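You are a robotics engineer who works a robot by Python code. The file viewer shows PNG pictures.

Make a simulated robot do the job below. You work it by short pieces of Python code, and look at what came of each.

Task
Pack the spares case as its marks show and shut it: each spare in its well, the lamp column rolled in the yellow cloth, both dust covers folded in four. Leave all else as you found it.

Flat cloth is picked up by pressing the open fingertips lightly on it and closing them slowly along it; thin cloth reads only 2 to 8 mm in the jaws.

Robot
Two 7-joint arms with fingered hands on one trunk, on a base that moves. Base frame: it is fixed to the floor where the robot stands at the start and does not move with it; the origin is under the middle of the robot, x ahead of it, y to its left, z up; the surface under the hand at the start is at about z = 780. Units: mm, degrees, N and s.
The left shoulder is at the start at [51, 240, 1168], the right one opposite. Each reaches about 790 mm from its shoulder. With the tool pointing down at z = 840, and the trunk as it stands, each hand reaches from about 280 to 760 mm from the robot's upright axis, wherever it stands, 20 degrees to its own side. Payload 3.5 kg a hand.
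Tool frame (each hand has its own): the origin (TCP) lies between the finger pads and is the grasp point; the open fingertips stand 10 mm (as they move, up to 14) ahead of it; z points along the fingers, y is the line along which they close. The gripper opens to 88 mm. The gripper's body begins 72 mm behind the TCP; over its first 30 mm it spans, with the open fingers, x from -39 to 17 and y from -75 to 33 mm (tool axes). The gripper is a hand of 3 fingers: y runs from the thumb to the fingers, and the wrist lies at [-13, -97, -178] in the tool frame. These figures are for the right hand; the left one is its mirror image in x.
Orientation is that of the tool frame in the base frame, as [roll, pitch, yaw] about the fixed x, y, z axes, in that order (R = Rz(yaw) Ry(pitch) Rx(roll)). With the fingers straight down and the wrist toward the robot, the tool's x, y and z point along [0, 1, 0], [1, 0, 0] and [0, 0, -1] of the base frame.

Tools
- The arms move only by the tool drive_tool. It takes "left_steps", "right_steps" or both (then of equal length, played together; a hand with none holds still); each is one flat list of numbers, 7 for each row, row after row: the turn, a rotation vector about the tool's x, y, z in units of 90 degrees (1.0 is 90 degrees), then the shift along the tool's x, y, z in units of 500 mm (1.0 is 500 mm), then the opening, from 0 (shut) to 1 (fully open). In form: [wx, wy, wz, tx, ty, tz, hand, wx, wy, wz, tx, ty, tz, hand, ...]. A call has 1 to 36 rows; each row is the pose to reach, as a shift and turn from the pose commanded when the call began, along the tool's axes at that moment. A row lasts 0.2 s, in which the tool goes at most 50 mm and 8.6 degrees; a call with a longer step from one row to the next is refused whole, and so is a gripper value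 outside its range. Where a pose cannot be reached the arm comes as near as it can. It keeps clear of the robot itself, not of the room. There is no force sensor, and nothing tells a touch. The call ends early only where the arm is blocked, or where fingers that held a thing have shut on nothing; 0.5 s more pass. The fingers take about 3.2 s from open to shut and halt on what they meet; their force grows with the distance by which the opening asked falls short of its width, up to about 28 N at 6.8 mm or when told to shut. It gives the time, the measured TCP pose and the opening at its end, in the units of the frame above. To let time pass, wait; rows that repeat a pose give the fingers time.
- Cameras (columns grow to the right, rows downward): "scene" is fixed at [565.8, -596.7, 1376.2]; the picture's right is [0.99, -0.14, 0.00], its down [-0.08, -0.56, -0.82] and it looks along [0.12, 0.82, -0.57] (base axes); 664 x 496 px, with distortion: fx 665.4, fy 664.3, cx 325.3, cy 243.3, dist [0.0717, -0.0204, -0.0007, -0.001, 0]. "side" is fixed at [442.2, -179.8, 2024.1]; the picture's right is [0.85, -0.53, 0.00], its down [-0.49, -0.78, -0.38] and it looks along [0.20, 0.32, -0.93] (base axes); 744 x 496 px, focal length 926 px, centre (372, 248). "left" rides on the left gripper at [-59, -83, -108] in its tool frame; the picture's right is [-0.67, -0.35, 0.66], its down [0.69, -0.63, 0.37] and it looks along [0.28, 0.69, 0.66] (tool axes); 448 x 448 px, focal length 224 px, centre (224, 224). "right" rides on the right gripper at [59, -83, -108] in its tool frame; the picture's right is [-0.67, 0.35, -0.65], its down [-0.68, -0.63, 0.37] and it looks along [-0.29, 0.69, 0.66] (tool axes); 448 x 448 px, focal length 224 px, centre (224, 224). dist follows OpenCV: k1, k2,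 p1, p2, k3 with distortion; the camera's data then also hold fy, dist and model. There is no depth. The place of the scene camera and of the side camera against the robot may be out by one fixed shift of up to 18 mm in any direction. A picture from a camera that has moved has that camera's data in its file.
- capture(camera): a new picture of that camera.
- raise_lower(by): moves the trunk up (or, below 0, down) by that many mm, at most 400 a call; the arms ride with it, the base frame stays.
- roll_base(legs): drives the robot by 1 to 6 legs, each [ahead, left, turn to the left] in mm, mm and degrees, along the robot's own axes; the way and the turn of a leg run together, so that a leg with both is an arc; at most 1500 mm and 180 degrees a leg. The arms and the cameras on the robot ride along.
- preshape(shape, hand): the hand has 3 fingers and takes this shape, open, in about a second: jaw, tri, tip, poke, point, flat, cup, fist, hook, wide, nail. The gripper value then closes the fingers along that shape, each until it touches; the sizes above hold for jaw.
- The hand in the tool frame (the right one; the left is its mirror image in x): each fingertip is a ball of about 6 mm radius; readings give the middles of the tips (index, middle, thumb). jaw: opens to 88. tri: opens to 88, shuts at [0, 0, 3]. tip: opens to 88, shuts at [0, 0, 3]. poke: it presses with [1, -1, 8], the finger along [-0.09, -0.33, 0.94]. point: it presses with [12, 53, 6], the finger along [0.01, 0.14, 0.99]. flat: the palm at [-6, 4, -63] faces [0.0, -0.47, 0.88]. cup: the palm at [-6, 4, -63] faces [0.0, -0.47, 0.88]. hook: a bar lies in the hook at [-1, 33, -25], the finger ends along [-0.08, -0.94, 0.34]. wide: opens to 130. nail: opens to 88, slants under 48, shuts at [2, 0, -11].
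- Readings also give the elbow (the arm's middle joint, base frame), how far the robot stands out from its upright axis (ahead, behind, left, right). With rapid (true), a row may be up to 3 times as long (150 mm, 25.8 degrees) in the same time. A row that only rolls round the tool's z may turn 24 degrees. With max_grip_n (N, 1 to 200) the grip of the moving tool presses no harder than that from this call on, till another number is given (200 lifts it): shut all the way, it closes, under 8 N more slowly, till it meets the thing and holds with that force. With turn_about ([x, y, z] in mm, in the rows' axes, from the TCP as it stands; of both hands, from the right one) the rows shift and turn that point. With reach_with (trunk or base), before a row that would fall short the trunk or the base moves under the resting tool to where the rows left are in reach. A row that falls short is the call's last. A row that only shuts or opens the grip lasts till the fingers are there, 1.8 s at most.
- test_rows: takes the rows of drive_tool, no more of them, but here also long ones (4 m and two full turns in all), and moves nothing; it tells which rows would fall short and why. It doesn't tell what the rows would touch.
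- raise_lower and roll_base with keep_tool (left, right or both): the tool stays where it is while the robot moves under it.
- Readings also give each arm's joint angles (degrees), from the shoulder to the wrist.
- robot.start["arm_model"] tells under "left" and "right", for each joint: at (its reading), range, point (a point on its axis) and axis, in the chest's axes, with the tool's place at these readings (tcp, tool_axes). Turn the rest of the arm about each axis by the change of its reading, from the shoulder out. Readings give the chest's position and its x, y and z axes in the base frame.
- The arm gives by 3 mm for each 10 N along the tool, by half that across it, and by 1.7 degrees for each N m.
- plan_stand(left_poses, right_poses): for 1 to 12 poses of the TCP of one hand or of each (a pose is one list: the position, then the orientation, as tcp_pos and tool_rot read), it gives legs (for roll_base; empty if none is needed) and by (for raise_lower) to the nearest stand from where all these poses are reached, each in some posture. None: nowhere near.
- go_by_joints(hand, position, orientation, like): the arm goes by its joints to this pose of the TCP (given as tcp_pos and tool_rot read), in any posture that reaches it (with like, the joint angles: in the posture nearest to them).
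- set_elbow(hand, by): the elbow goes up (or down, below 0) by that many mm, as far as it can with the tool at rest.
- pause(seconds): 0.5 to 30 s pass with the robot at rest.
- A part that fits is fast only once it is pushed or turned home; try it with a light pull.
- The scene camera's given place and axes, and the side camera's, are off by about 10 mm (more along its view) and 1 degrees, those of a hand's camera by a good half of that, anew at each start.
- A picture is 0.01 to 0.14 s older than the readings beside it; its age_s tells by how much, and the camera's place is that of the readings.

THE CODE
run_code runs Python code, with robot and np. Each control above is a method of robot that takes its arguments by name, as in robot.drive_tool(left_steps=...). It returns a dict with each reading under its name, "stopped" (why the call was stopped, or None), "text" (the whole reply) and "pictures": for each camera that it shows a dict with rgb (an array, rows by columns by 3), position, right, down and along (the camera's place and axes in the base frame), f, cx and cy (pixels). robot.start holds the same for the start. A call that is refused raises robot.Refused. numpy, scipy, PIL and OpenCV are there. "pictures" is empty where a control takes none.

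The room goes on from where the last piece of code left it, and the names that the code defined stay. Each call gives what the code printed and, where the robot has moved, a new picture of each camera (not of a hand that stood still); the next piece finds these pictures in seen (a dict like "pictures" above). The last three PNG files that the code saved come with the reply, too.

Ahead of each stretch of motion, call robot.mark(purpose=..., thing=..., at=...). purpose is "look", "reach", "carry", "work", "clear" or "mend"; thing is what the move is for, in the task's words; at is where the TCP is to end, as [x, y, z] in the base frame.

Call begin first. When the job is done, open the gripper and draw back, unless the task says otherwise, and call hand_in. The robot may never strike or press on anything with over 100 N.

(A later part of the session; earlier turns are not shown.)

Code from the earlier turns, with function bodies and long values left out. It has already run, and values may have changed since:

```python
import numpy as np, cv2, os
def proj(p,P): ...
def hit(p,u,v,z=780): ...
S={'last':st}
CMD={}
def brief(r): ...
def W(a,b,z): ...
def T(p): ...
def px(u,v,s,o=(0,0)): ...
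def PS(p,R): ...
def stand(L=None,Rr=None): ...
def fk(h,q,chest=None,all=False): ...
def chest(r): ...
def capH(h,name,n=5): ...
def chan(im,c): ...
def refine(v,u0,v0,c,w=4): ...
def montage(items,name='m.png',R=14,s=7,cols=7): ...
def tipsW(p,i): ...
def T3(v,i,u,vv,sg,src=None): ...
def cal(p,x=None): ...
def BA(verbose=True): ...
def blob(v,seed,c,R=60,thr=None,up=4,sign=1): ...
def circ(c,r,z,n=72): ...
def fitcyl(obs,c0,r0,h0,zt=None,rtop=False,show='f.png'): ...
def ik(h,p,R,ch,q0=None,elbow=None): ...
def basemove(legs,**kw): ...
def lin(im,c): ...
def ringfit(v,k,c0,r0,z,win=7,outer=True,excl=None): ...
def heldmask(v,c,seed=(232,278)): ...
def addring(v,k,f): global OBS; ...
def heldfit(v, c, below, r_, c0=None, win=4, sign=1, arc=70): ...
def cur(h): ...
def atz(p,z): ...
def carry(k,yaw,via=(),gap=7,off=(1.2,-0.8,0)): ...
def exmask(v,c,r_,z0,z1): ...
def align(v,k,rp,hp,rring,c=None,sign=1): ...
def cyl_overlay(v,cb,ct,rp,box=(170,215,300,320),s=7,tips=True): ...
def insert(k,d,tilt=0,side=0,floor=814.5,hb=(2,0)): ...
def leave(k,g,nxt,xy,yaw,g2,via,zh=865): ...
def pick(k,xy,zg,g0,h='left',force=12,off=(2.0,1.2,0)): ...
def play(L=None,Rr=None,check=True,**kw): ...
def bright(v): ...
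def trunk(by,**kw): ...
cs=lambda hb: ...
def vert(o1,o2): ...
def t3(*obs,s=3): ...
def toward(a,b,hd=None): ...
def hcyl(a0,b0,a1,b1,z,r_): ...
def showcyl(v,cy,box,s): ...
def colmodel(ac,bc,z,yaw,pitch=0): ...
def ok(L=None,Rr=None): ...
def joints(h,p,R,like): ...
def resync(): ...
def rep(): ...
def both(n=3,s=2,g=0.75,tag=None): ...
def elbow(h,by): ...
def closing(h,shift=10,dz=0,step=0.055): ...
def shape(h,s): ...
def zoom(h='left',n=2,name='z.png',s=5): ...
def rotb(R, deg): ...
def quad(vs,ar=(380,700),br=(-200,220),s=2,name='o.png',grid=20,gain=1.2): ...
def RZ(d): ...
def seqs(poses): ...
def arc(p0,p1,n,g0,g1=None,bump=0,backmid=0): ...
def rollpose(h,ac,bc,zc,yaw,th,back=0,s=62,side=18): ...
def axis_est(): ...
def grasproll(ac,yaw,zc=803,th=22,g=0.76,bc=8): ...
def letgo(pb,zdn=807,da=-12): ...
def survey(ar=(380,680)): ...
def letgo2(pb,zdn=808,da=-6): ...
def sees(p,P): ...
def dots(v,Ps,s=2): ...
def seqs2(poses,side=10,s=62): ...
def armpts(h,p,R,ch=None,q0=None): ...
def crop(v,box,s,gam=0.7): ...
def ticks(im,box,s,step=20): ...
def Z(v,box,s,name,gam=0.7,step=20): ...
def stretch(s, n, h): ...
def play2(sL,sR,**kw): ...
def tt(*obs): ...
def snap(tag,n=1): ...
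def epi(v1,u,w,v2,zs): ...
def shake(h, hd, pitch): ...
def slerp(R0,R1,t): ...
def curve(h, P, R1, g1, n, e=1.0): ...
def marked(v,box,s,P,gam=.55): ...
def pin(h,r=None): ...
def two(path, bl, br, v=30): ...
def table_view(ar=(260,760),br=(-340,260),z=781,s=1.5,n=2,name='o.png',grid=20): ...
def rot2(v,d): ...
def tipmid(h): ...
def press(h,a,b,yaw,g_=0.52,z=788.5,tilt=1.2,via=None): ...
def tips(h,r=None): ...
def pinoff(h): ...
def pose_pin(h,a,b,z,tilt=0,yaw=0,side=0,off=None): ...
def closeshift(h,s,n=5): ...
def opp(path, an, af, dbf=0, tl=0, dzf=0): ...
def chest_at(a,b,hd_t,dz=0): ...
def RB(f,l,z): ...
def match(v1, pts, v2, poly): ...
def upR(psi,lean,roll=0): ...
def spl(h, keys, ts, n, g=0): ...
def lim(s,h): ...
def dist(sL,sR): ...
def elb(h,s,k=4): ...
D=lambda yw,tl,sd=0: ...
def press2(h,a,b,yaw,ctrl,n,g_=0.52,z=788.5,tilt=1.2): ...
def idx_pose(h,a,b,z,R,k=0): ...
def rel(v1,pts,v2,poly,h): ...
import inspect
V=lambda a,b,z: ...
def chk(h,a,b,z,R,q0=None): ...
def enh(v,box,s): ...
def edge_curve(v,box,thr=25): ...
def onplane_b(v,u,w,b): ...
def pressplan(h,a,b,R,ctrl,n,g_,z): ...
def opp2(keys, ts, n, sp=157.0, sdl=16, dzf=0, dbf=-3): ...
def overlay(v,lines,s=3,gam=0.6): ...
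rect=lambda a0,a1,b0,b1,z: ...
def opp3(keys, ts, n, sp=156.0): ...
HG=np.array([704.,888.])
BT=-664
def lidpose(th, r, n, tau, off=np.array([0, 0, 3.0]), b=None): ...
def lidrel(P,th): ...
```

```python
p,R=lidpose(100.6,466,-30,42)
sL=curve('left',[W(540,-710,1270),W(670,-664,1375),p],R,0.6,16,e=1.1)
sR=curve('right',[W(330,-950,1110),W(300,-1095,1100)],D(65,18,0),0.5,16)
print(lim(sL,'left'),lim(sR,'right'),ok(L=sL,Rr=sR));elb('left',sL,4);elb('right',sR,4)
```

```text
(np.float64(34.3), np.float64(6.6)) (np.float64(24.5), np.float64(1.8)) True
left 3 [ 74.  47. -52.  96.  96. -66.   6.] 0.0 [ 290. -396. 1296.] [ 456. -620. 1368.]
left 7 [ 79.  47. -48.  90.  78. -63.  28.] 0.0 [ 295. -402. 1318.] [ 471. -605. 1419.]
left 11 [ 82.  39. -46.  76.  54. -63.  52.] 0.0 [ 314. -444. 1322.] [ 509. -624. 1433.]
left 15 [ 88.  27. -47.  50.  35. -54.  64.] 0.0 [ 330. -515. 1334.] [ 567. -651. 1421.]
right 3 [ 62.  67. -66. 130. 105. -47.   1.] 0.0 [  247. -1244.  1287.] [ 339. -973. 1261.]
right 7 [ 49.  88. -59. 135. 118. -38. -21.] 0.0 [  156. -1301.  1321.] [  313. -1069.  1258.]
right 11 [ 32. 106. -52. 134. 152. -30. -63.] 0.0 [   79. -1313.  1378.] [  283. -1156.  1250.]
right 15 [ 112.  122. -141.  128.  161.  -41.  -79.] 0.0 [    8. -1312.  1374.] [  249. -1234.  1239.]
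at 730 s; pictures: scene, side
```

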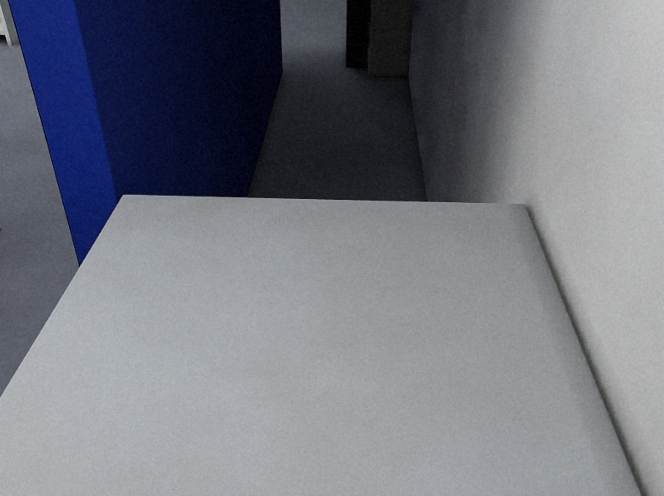

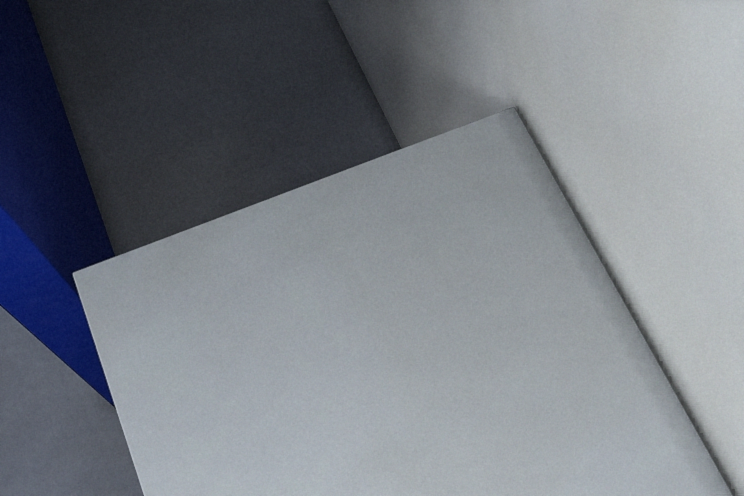

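```python
sR=curve('right',[W(400,-920,1080),W(430,-1085,1020)],D(40,28,0),0.5,16)
print(lim(sR,'right'),ok(L=sL,Rr=sR));elb('right',sR,4)
if ok(L=sL,Rr=sR) is True:
    robot.mark(purpose='reach',thing='spares case lid',at=sL[-1][0].tolist())
    r=play(L=sL,Rr=sR);print(r['left_fingertips']);k=both(4,g=0.75)
```

```text
(np.float64(22.6), np.float64(3.5)) True
right 3 [ 61.  64. -67. 125.  95. -43.   6.] 0.0 [  254. -1234.  1270.] [ 355. -967. 1241.]
right 7 [ 48.  78. -63. 126.  91. -28.  -2.] 0.0 [  186. -1286.  1280.] [  343. -1055.  1212.]
right 11 [ 33.  87. -57. 122. 101. -11. -23.] 0.0 [  131. -1310.  1290.] [  327. -1134.  1175.]
right 15 [  0.  78. -24. 112. 122. -14. -50.] 0.0 [   62. -1315.  1228.] [  309. -1203.  1131.]
t=734.8 stop=None
 left: [637.2, -778.7, 1354.1] [138.1, 0.0, 80.4] w=53.8 el=[240.0, -556.0, 1334.0] q=[88.1, 27.5, -46.9, 51.8, 36.0, -55.3, 64.0]
 right: [244.8, -1140.3, 1021.9] [151.9, 0.3, 120.7] w=42.8 el=[-156.0, -1309.0, 1236.0] q=[0.5, 79.7, -25.0, 113.4, 122.7, -11.9, -50.9]
 base=[-129.9, -770.8, -7.6] chest=[-149.8, -772.6, 1301.7] trunk=[-376.0, 78.0]
[[-5.1, 32.0, 3.2], [8.9, 33.7, 2.6], [-0.3, -32.6, 3.4]]
views 170
at 735 s; pictures: scene, right, left, side, lr.png
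```

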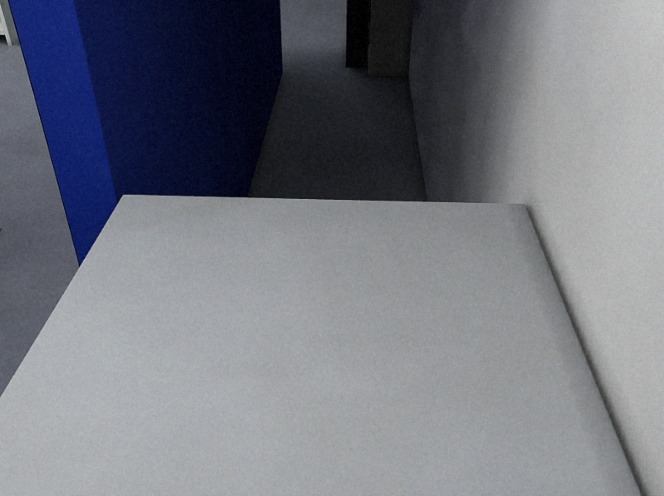

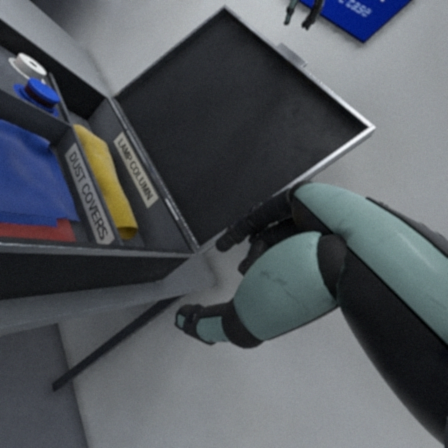

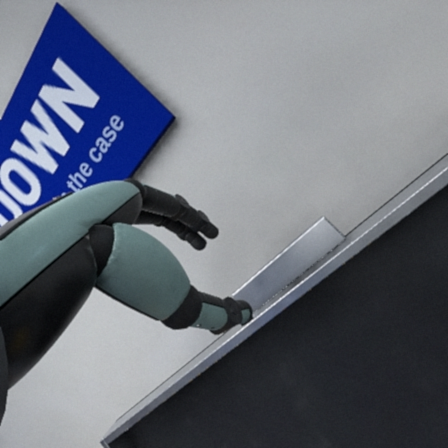

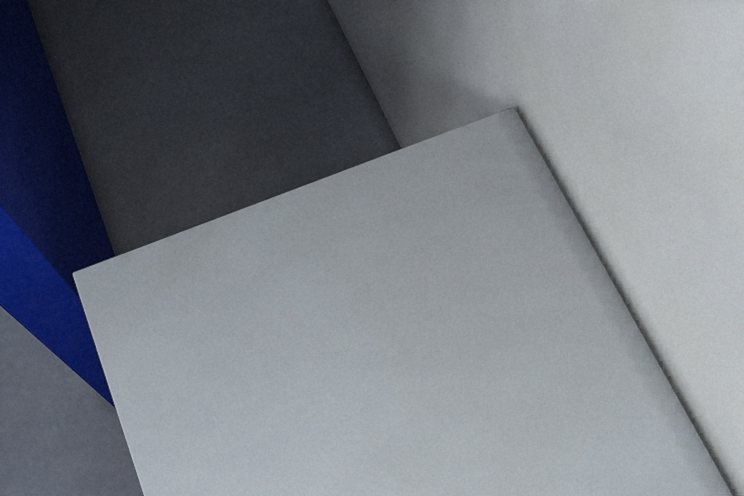

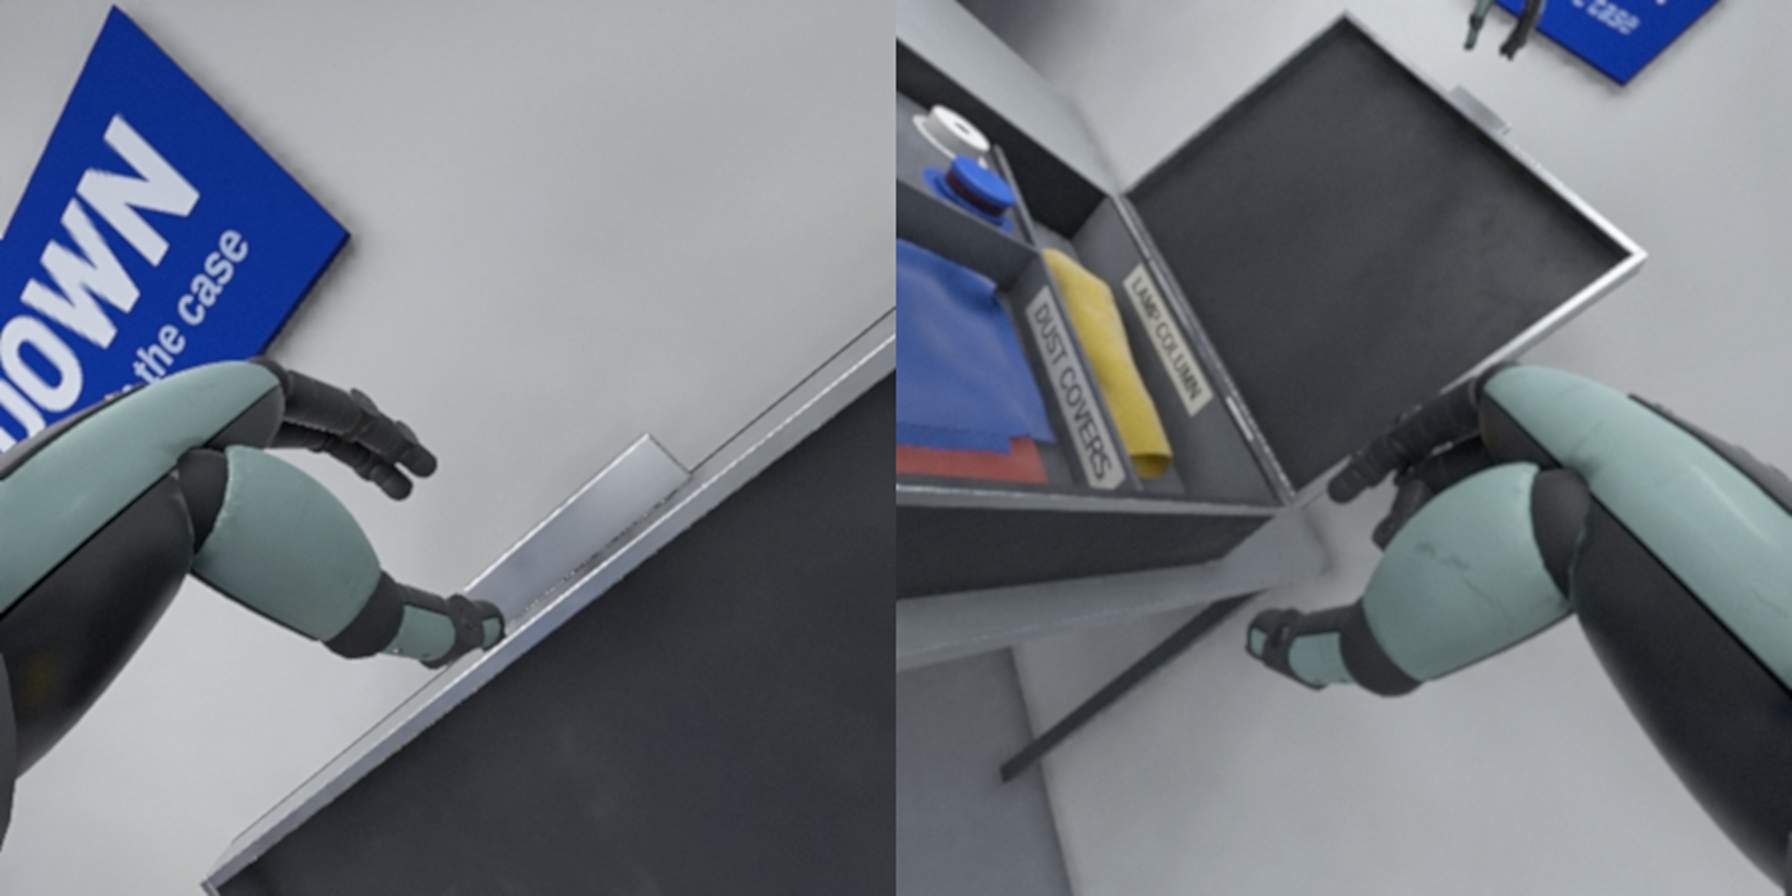

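```python
Z('l170',(290,195,380,275),12,'a.png',0.8,10);Z('r170',(260,0,330,80),12,'b.png',0.8,10)
X=tt(('l170',323.5,217),('r170',306.5,64.5),('rLid1',304,92.5));print(lidrel(X,100.6))
X=tt(('l170',101,442),('r170',224.5,5.5),('rLid2',313.5,126));print(lidrel(X,100.6))
print(proj(cal('r170'),W(*tips('left')[0])),proj(cal('r170'),W(*tips('left')[1])))
for nm,(u,w) in dict(tabtip=(323.5,217),tabbase=(344,237),rimtop=(400,205),riminner=(400,222),lidback=(400,191)).items():
    print(nm,[lidrel(onplane_b('l170',u,w,b),100.6) for b in (-732,)])
```

```text
[ 793.1 -733.6 1322.3] [[-0.1, -0.5], [0.5, -1.6], [-0.8, 1.6]]
(np.float64(443.2), np.float64(7.7))
[ 778.5 -406.  1300. ] [[0.6, -0.3], [0.6, -1.5], [-1.3, 1.0]]
(np.float64(418.7), np.float64(-2.6))
[307.17  27.52] [287.13  22.27]
tabtip [(np.float64(448.1), np.float64(-33.3))]
tabbase [(np.float64(432.4), np.float64(-32.3))]
rimtop [(np.float64(460.6), np.float64(-153.4))]
riminner [(np.float64(458.6), np.float64(-149.9))]
lidback [(np.float64(461.8), np.float64(-155.5))]
at 735 s; pictures: a.png, b.png
```

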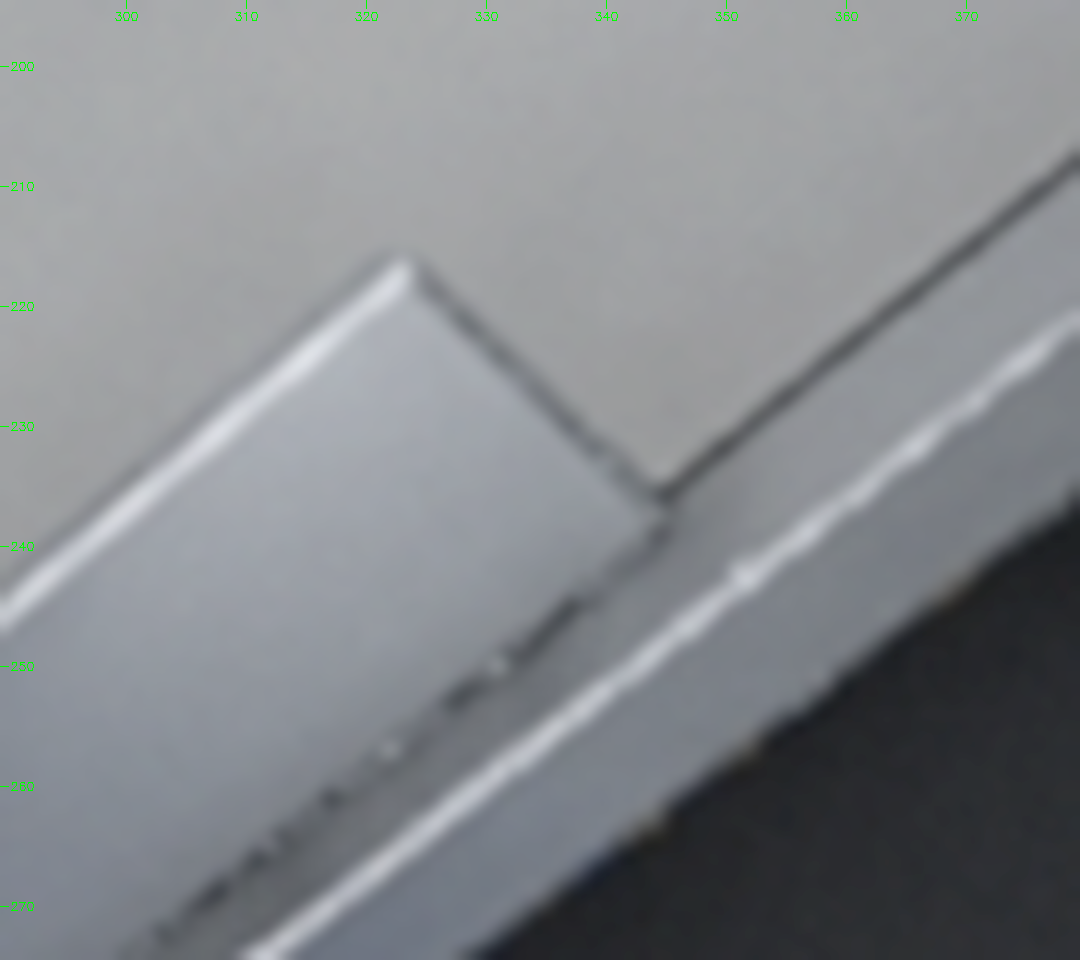

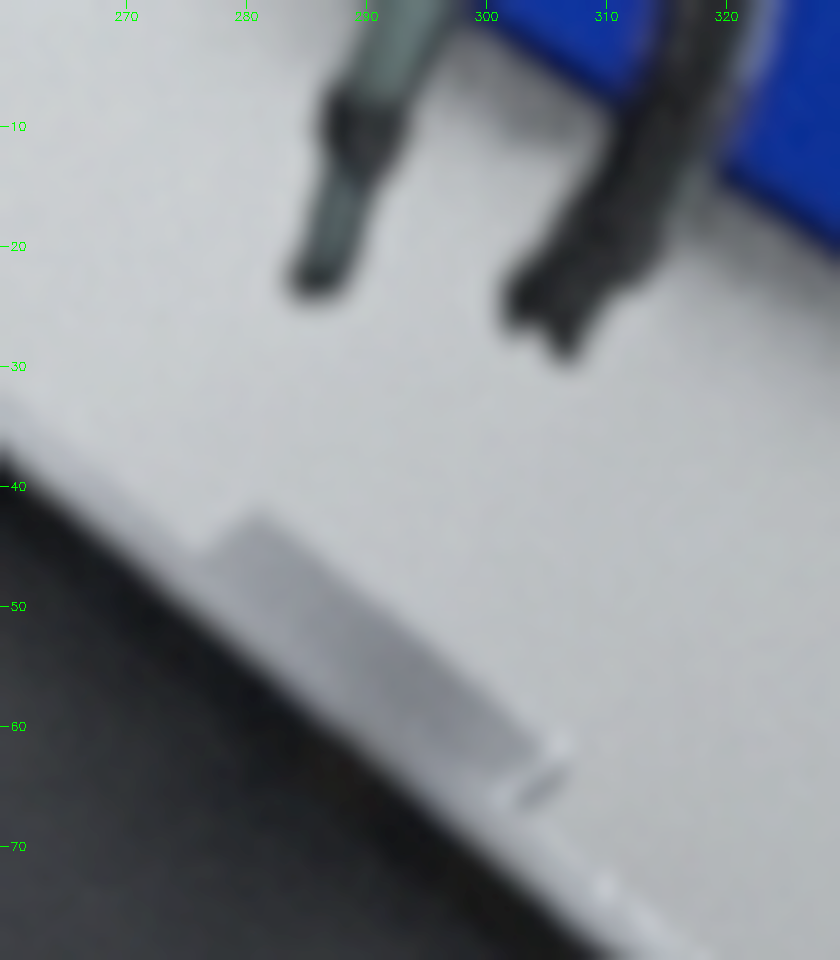

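```python
def ray_rn(v,u,w,th):
    c=cal(v);X0=np.array(c['position']);X1=hit(c,u,w,X0[2]-100)
    a=np.array(lidrel(T(X0),th));b=np.array(lidrel(T(X1),th));return a,b-a
def r_at(v,u,w,n,th=100.6):
    a,d=ray_rn(v,u,w,th);return round(a[0]+d[0]*(n-a[1])/d[1],1)
def n_at(v,u,w,r,th=100.6):
    a,d=ray_rn(v,u,w,th);return round(a[1]+d[1]*(r-a[0])/d[0],1)
print('cam',ray_rn('l170',323,217,100.6))
print('rim top front',r_at('l170',351,242.5,-3),'rim inner',r_at('l170',351,256.5,-3))
r0=r_at('l170',351,242.5,-3)
print('tab base n',n_at('l170',337,245,r0),'lid back n',n_at('l170',360,223.5,r0))
nb=n_at('l170',337,245,r0)
print('tab tip r',r_at('l170',310,228.5,nb),'tab back n',n_at('l170',308,226.5,r_at('l170',310,228.5,nb)))
```

```text
cam (array([ 465.5, -171. ]), array([-40.8, 325.9]))
rim top front 419.8 rim inner 412.7
tab base n 14.9 lid back n 21.7
tab tip r 442.1 tab back n 34.3
at 735 s; pictures: none, as the robot has not moved
```

```python
gs=lambda s:(s-12)/88.
K=[(458,-8,63),(448,4,61),(432,7.5,58),(418,8,58),(410.5,8,58)]
sL=[]
for r_,n_,s_ in K:
    p,R=lidpose(100.6,r_,n_,42);sL.append((p,R,gs(s_)))
p0=CMD['left'][0];sL.insert(0,((p0+sL[0][0])/2,sL[0][1],0.59))
print(lim(sL,'left'))
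robot.mark(purpose='reach',thing='spares case lid',at=sL[-1][0].tolist())
r=play(L=sL);print([lidrel(x,100.6) for x in tips('left')]);k=both(3,g=0.75)
Z(f'l{k}',(160,170,340,350),6,'a.png',0.7,10)
```

```text
(np.float64(16.4), np.float64(0.0))
t=736.5 stop=None
 left: [664.2, -783.0, 1293.5] [138.1, 0.0, 80.5] w=47.6 el=[238.0, -583.0, 1314.0] q=[86.3, 21.7, -49.1, 39.2, 28.1, -42.6, 63.4]
 right: [244.6, -1140.4, 1021.9] [152.0, 0.3, 120.7] w=42.8 el=[-156.0, -1309.0, 1236.0] q=[0.5, 79.7, -24.9, 113.4, 122.7, -12.0, -50.9]
 base=[-129.9, -770.8, -7.6] chest=[-149.9, -772.8, 1301.7] trunk=[-376.0, 78.0]
[(np.float64(436.4), np.float64(26.0)), (np.float64(387.4), np.float64(-11.6))]
views 171
at 736 s; pictures: scene, left, side, lr.png, a.png
```

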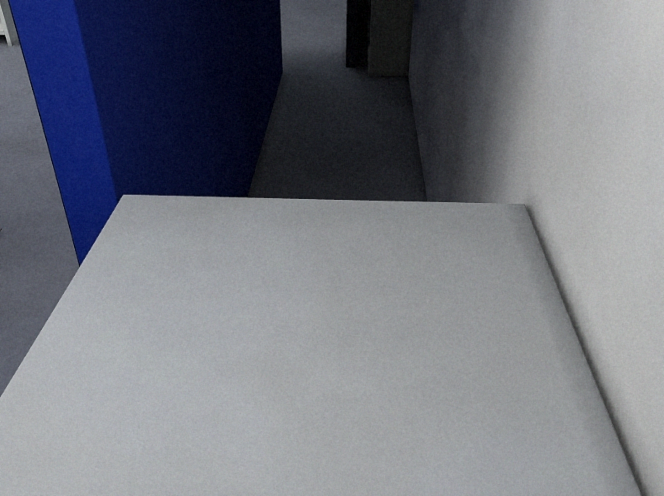

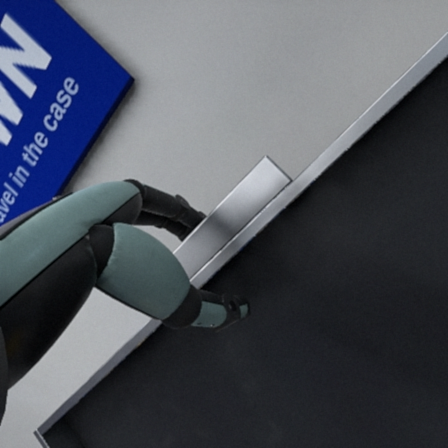

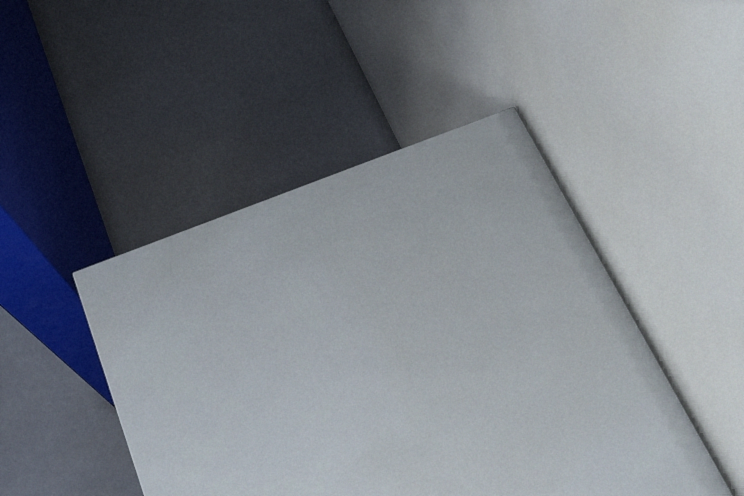

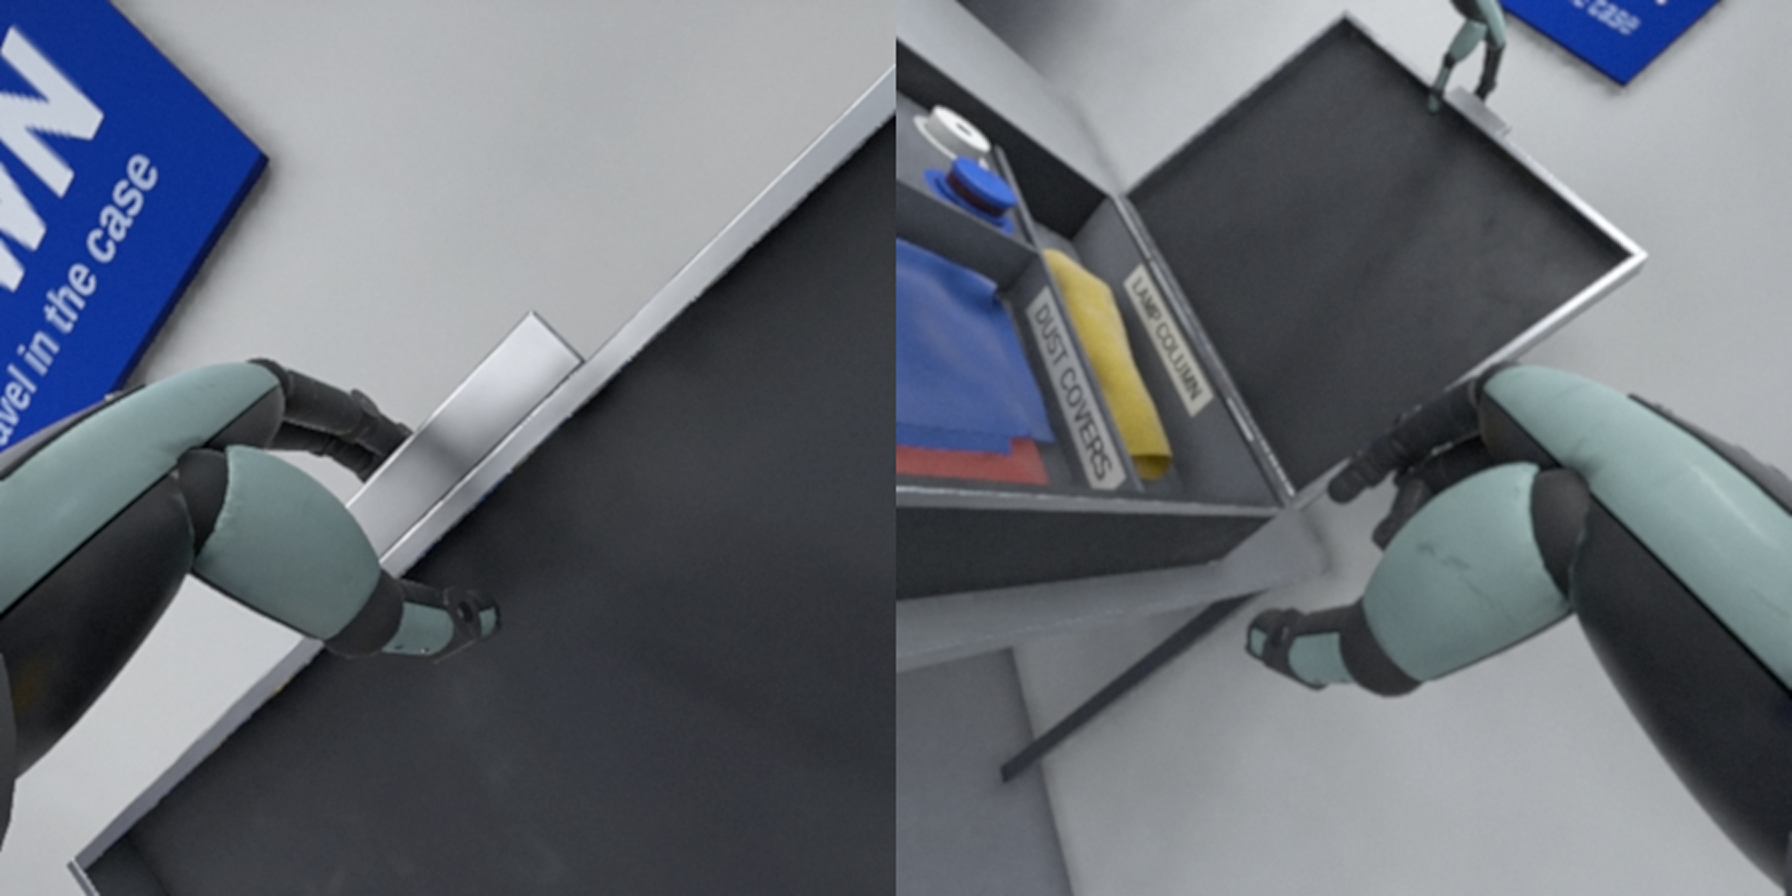

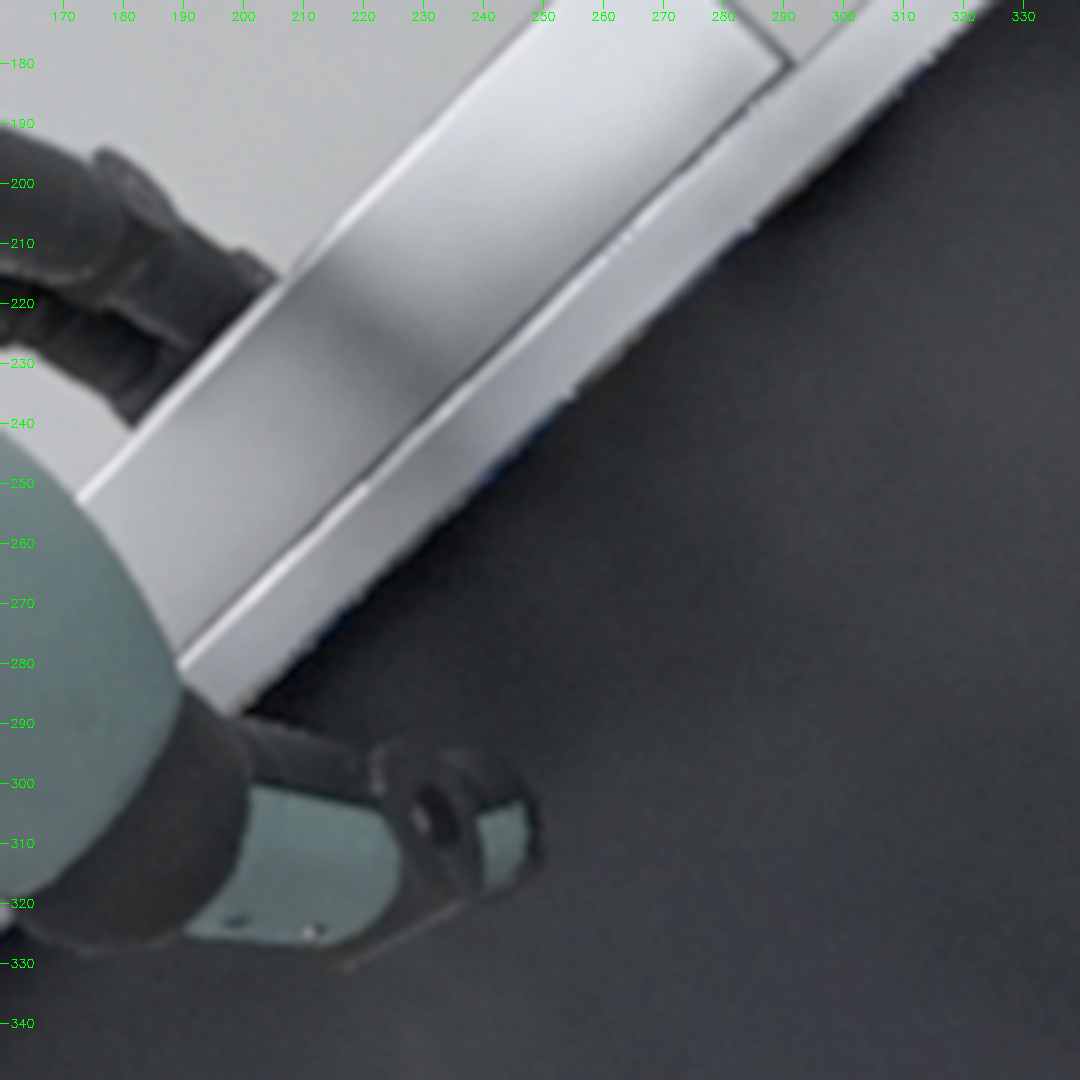

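```python
X=tt(('l170',323.3,217),('l171',266.5,156.7));print('tip',lidrel(X,100.6))
X=tt(('l170',345,238.3),('l171',291,180.3));print('base',lidrel(X,100.6))
def cross(v1,p1,v2,p2,th=100.6):
    a,d=ray_rn(v1,*p1,th);b,e=ray_rn(v2,*p2,th);t=np.linalg.solve(np.array([d,-e]).T,b-a);return (a+d*t[0]).round(1)
print('rim top front',cross('l170',(351,242.5),'l171',(260,213.5)),'tab tip',cross('l170',(310,228.5),'l171',(220,202.5)),'tab base',cross('l170',(337,245),'l171',(260,209.5)),'rim inner',cross('l170',(351,256.5),'l171',(255,236)))
print('tip r from l171',r_at('l171',220,202.5,9),r_at('l171',260,213.5,-3),r_at('l171',255,236,-3))
```

```text
[ 795.1 -733.8 1321.3] [[0.5, -0.4], [-0.6, 0.6]]
tip (np.float64(442.7), np.float64(9.9))
[ 789.3 -733.6 1301. ] [[0.6, -0.5], [-0.7, 0.6]]
base (np.float64(421.7), np.float64(7.9))
rim top front [419.6  -2.5] tab tip [443.3   5.4] tab base [422.   6.] rim inner [412.2  -1.5]
tip r from l171 444.1 419.6 412.2
at 736 s; pictures: none, as the robot has not moved
```

```python
def cage(th,tau,ri=433,ni=22,nt=-11.5):
    m=np.radians(tau-(90-th));s_=(ni-nt)/np.cos(m)
    p,R=lidpose(th,ri-s_/2*np.sin(m),(ni+nt)/2,tau);return p,R,gs(s_)
sL=[];N=14
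for i in range(1,N+1):
    t=i/N;t=t*t*(3-2*t)*0.7+0.3*t;th=100.6+(74-100.6)*t
    sL.append(cage(th,np.interp(th,[74,80,90,100.6],[33,34,38,42])))
print(lim(sL,'left'),[round(x[2],2) for x in sL],ok(L=sL))
robot.mark(purpose='work',thing='spares case lid',at=sL[-1][0].tolist())
r=play(L=sL);print([lidrel(x,74) for x in tips('left')],r['left_fingertips']);k=both(3,g=0.75)
Z(f'l{k}',(160,170,340,350),6,'a.png',0.7,10)
```

```text
(np.float64(18.8), np.float64(1.0)) [np.float64(0.47), np.float64(0.45), np.float64(0.42), np.float64(0.4), np.float64(0.37), np.float64(0.35), np.float64(0.32), np.float64(0.31), np.float64(0.29), np.float64(0.28), np.float64(0.27), np.float64(0.27), np.float64(0.26), np.float64(0.26)] True
t=739.8 stop=None
 left: [470.7, -750.8, 1304.1] [147.1, 0.0, 80.7] w=23.0 el=[224.0, -462.0, 1272.0] q=[70.9, 40.5, -39.9, 105.0, 53.2, -100.7, 88.8]
 right: [244.9, -1140.3, 1021.4] [152.0, 0.3, 120.7] w=42.8 el=[-156.0, -1309.0, 1235.0] q=[0.6, 79.3, -25.0, 113.0, 122.7, -12.3, -51.0]
 base=[-129.9, -770.8, -7.6] chest=[-150.4, -772.2, 1302.5] trunk=[-376.0, 78.0]
[(np.float64(434.5), np.float64(20.2)), (np.float64(428.0), np.float64(-6.5))] [[-5.3, 16.9, 2.5], [8.9, 17.2, 3.2], [-0.3, -10.6, 0.9]]
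views 172
at 740 s; pictures: scene, left, side, lr.png, a.png
```

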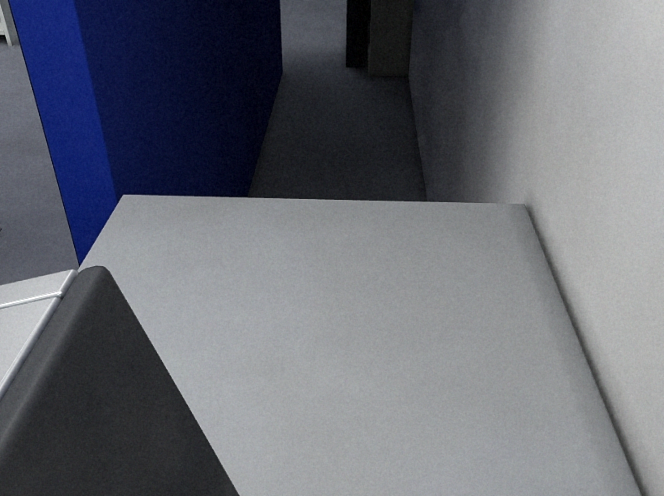

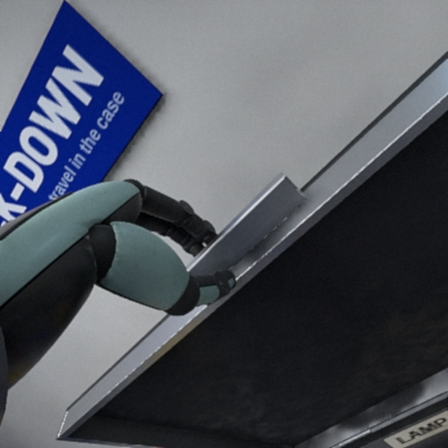

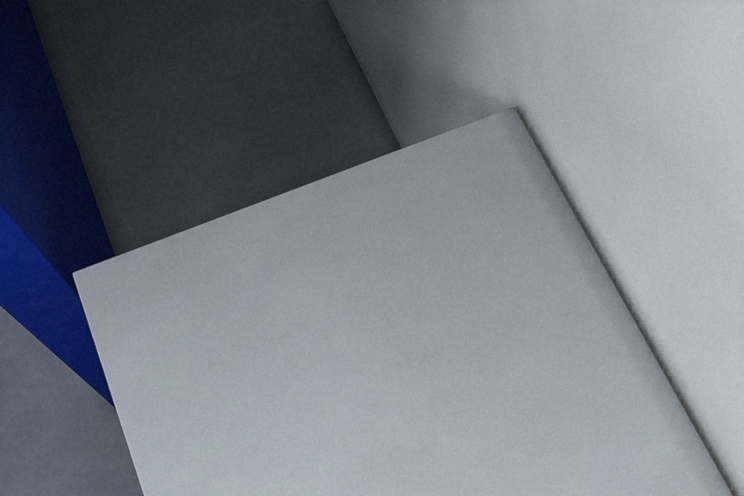

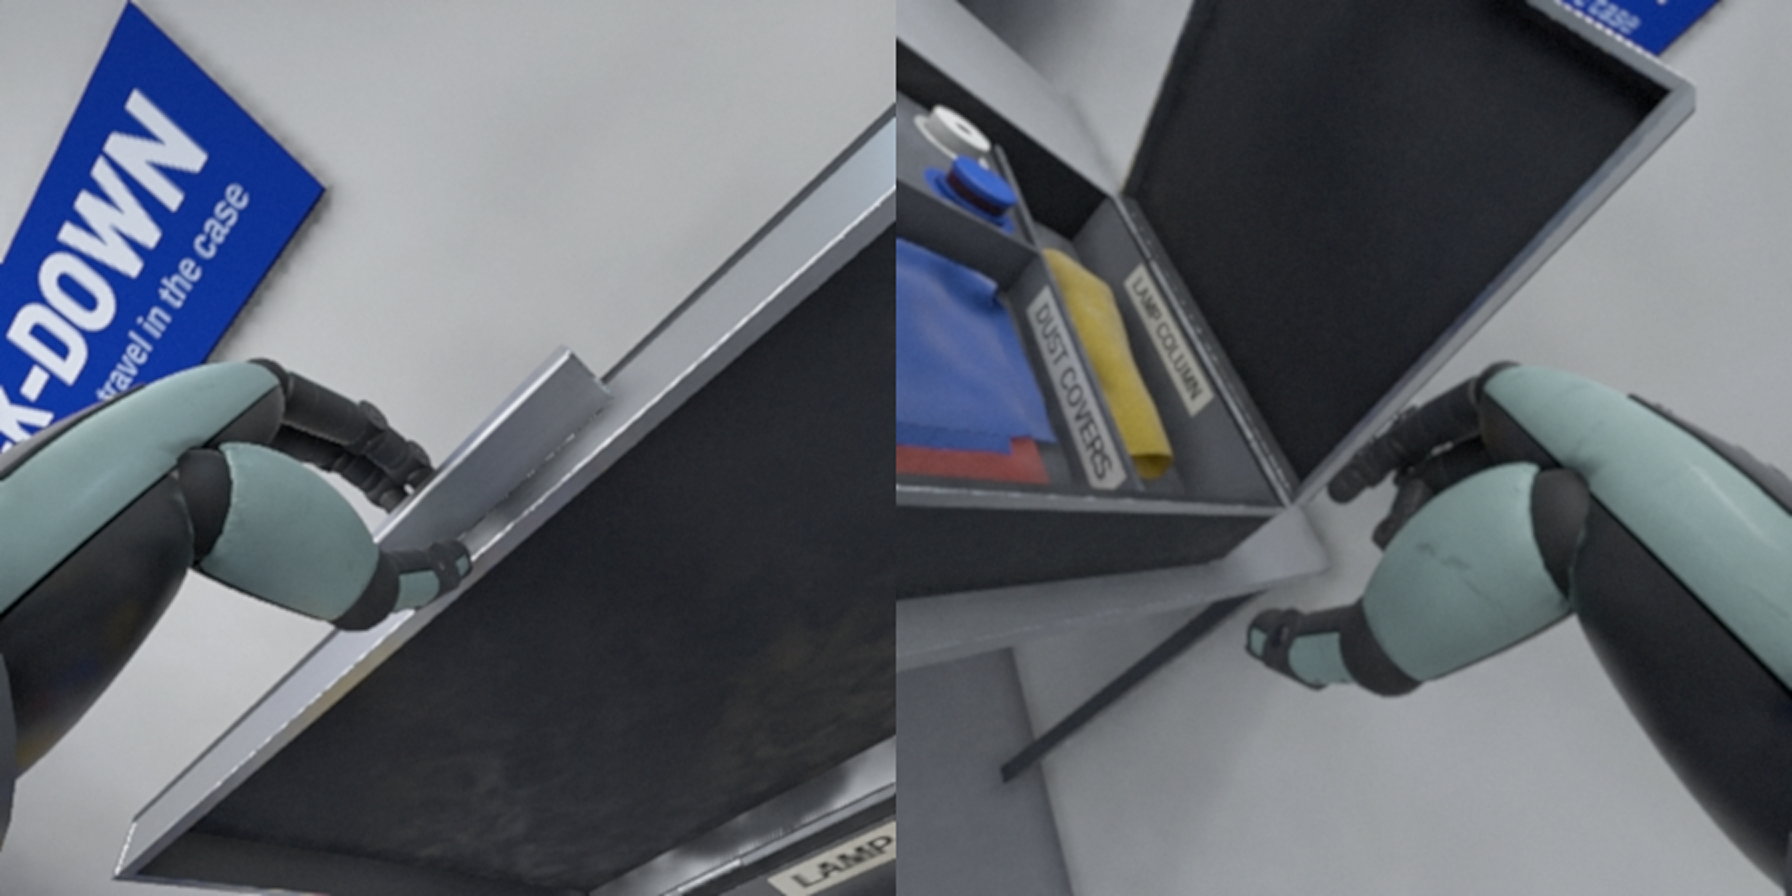

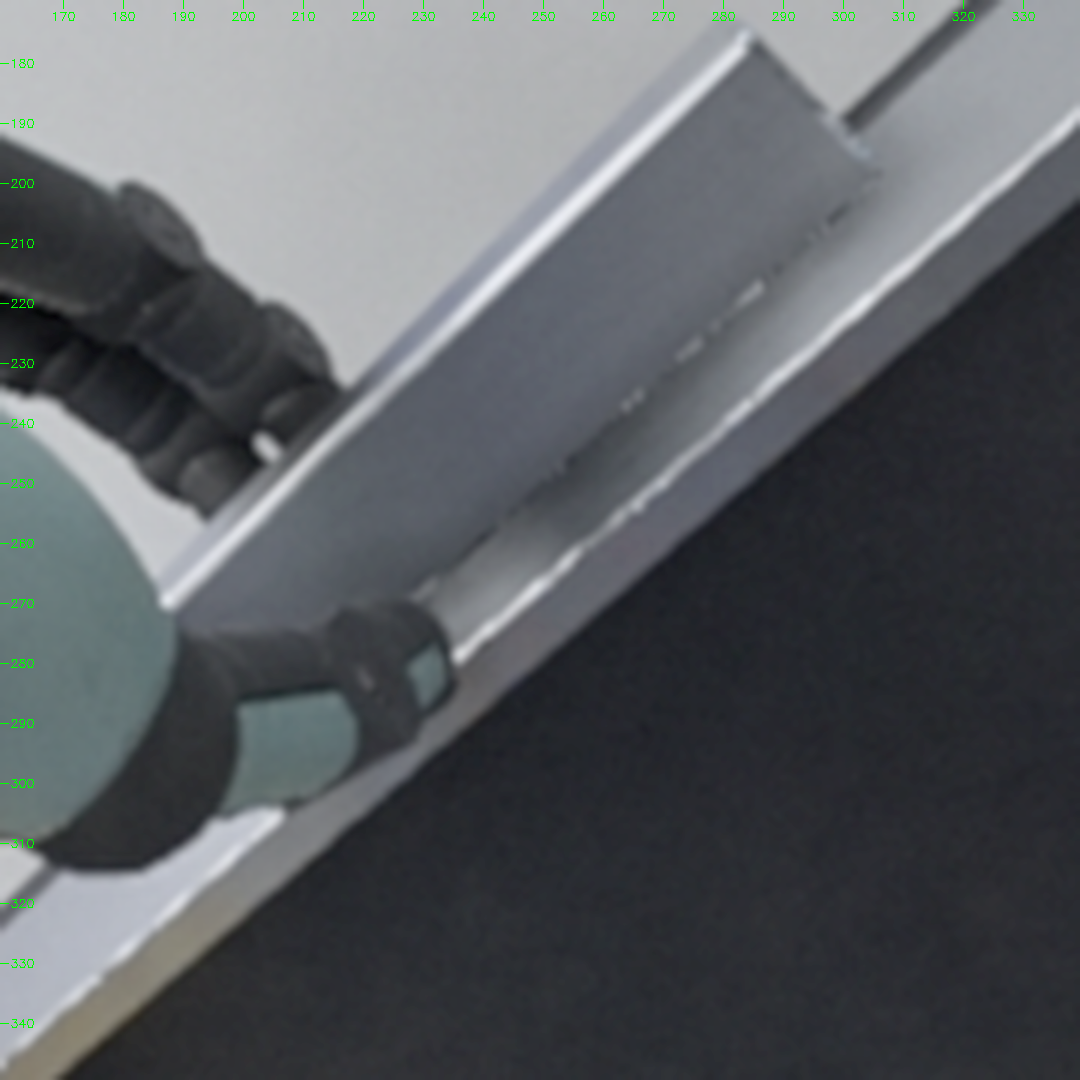

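```python
X=tt(('l172',118/2,876/2),('l171',36,429)) if False else None
for th in (72,73,74,75):print(th,'tab tip r',r_at('l172',250,209,7.5,th),'rim r',r_at('l172',290,232,-2.5,th))
c=cal('r172');X=onplane_b('r172',399,52,-964);print('right corner',X,np.degrees(np.arctan2(X[2]-888,704-X[0])),np.hypot(X[2]-888,704-X[0]))
robot.mark(purpose='work',thing='spares case lid',at=CMD['left'][0].tolist())
keep=[np.array(CMD['left'][0]),np.array(CMD['left'][1]),CMD['left'][2]]
r=basemove([[-210,0,0]],keep_tool='left')
print(r['text'][:300]);print(CMD['left'][2],[lidrel(x,74) for x in tips('left')],r['left_fingertips'],(CMD['left'][0]-keep[0]).round(1));k=both(3,g=0.75)
```

```text
72 tab tip r 453.1 rim r 432.2
73 tab tip r 448.5 rim r 425.4
74 tab tip r 444.2 rim r 419.0
75 tab tip r 440.1 rim r 413.0
right corner [ 598.52 -964.   1295.14] 75.47525277335143 420.5863215951306
t=743.8 stop=None
 left: [474.3, -749.5, 1303.9] [147.1, 0.0, 80.9] w=23.8 el=[67.0, -553.0, 1329.0] q=[88.1, 23.3, -45.2, 41.7, 43.2, -55.1, 55.1]
 right: [74.9, -1117.0, 1021.5] [151.9, 0.3, 120.9] w=42.8 el=[-325.0, -1287.0, 1235.0] q=[0.7, 79.4, -25.1, 113.1, 122.6, -12.1, -51.0]
 base=[-298.7, -752.9, -7.2] chest=[-321.6, -750.5, 1302.5] trunk=[-377.0, 78.0]
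t: 743.8
left_tcp_pos: [474.3, -749.5, 1303.9]
left_tool_rot: [147.1, 0.0, 80.9]
left_grip_width: 23.8
left_shape: jaw
left_fingertips: [[-5.4, 17.0, 4.7], [8.9, 18.9, 3.2], [-0.3, -18.2, 2.1]]
left_joint angles: [88.1, 23.3, -45.2, 41.7, 43.2, -55.1, 55.1]
left_elbow: [67.0, -553.0, 1329.0]
right_t
0.2617122027536302 [(np.float64(431.2), np.float64(24.2)), (np.float64(423.5), np.float64(-10.3))] [[-5.4, 17.0, 4.7], [8.9, 18.9, 3.2], [-0.3, -18.2, 2.1]] [2.5 2.7 0.6]
views 173
at 744 s; pictures: scene, right, left, side, lr.png
```

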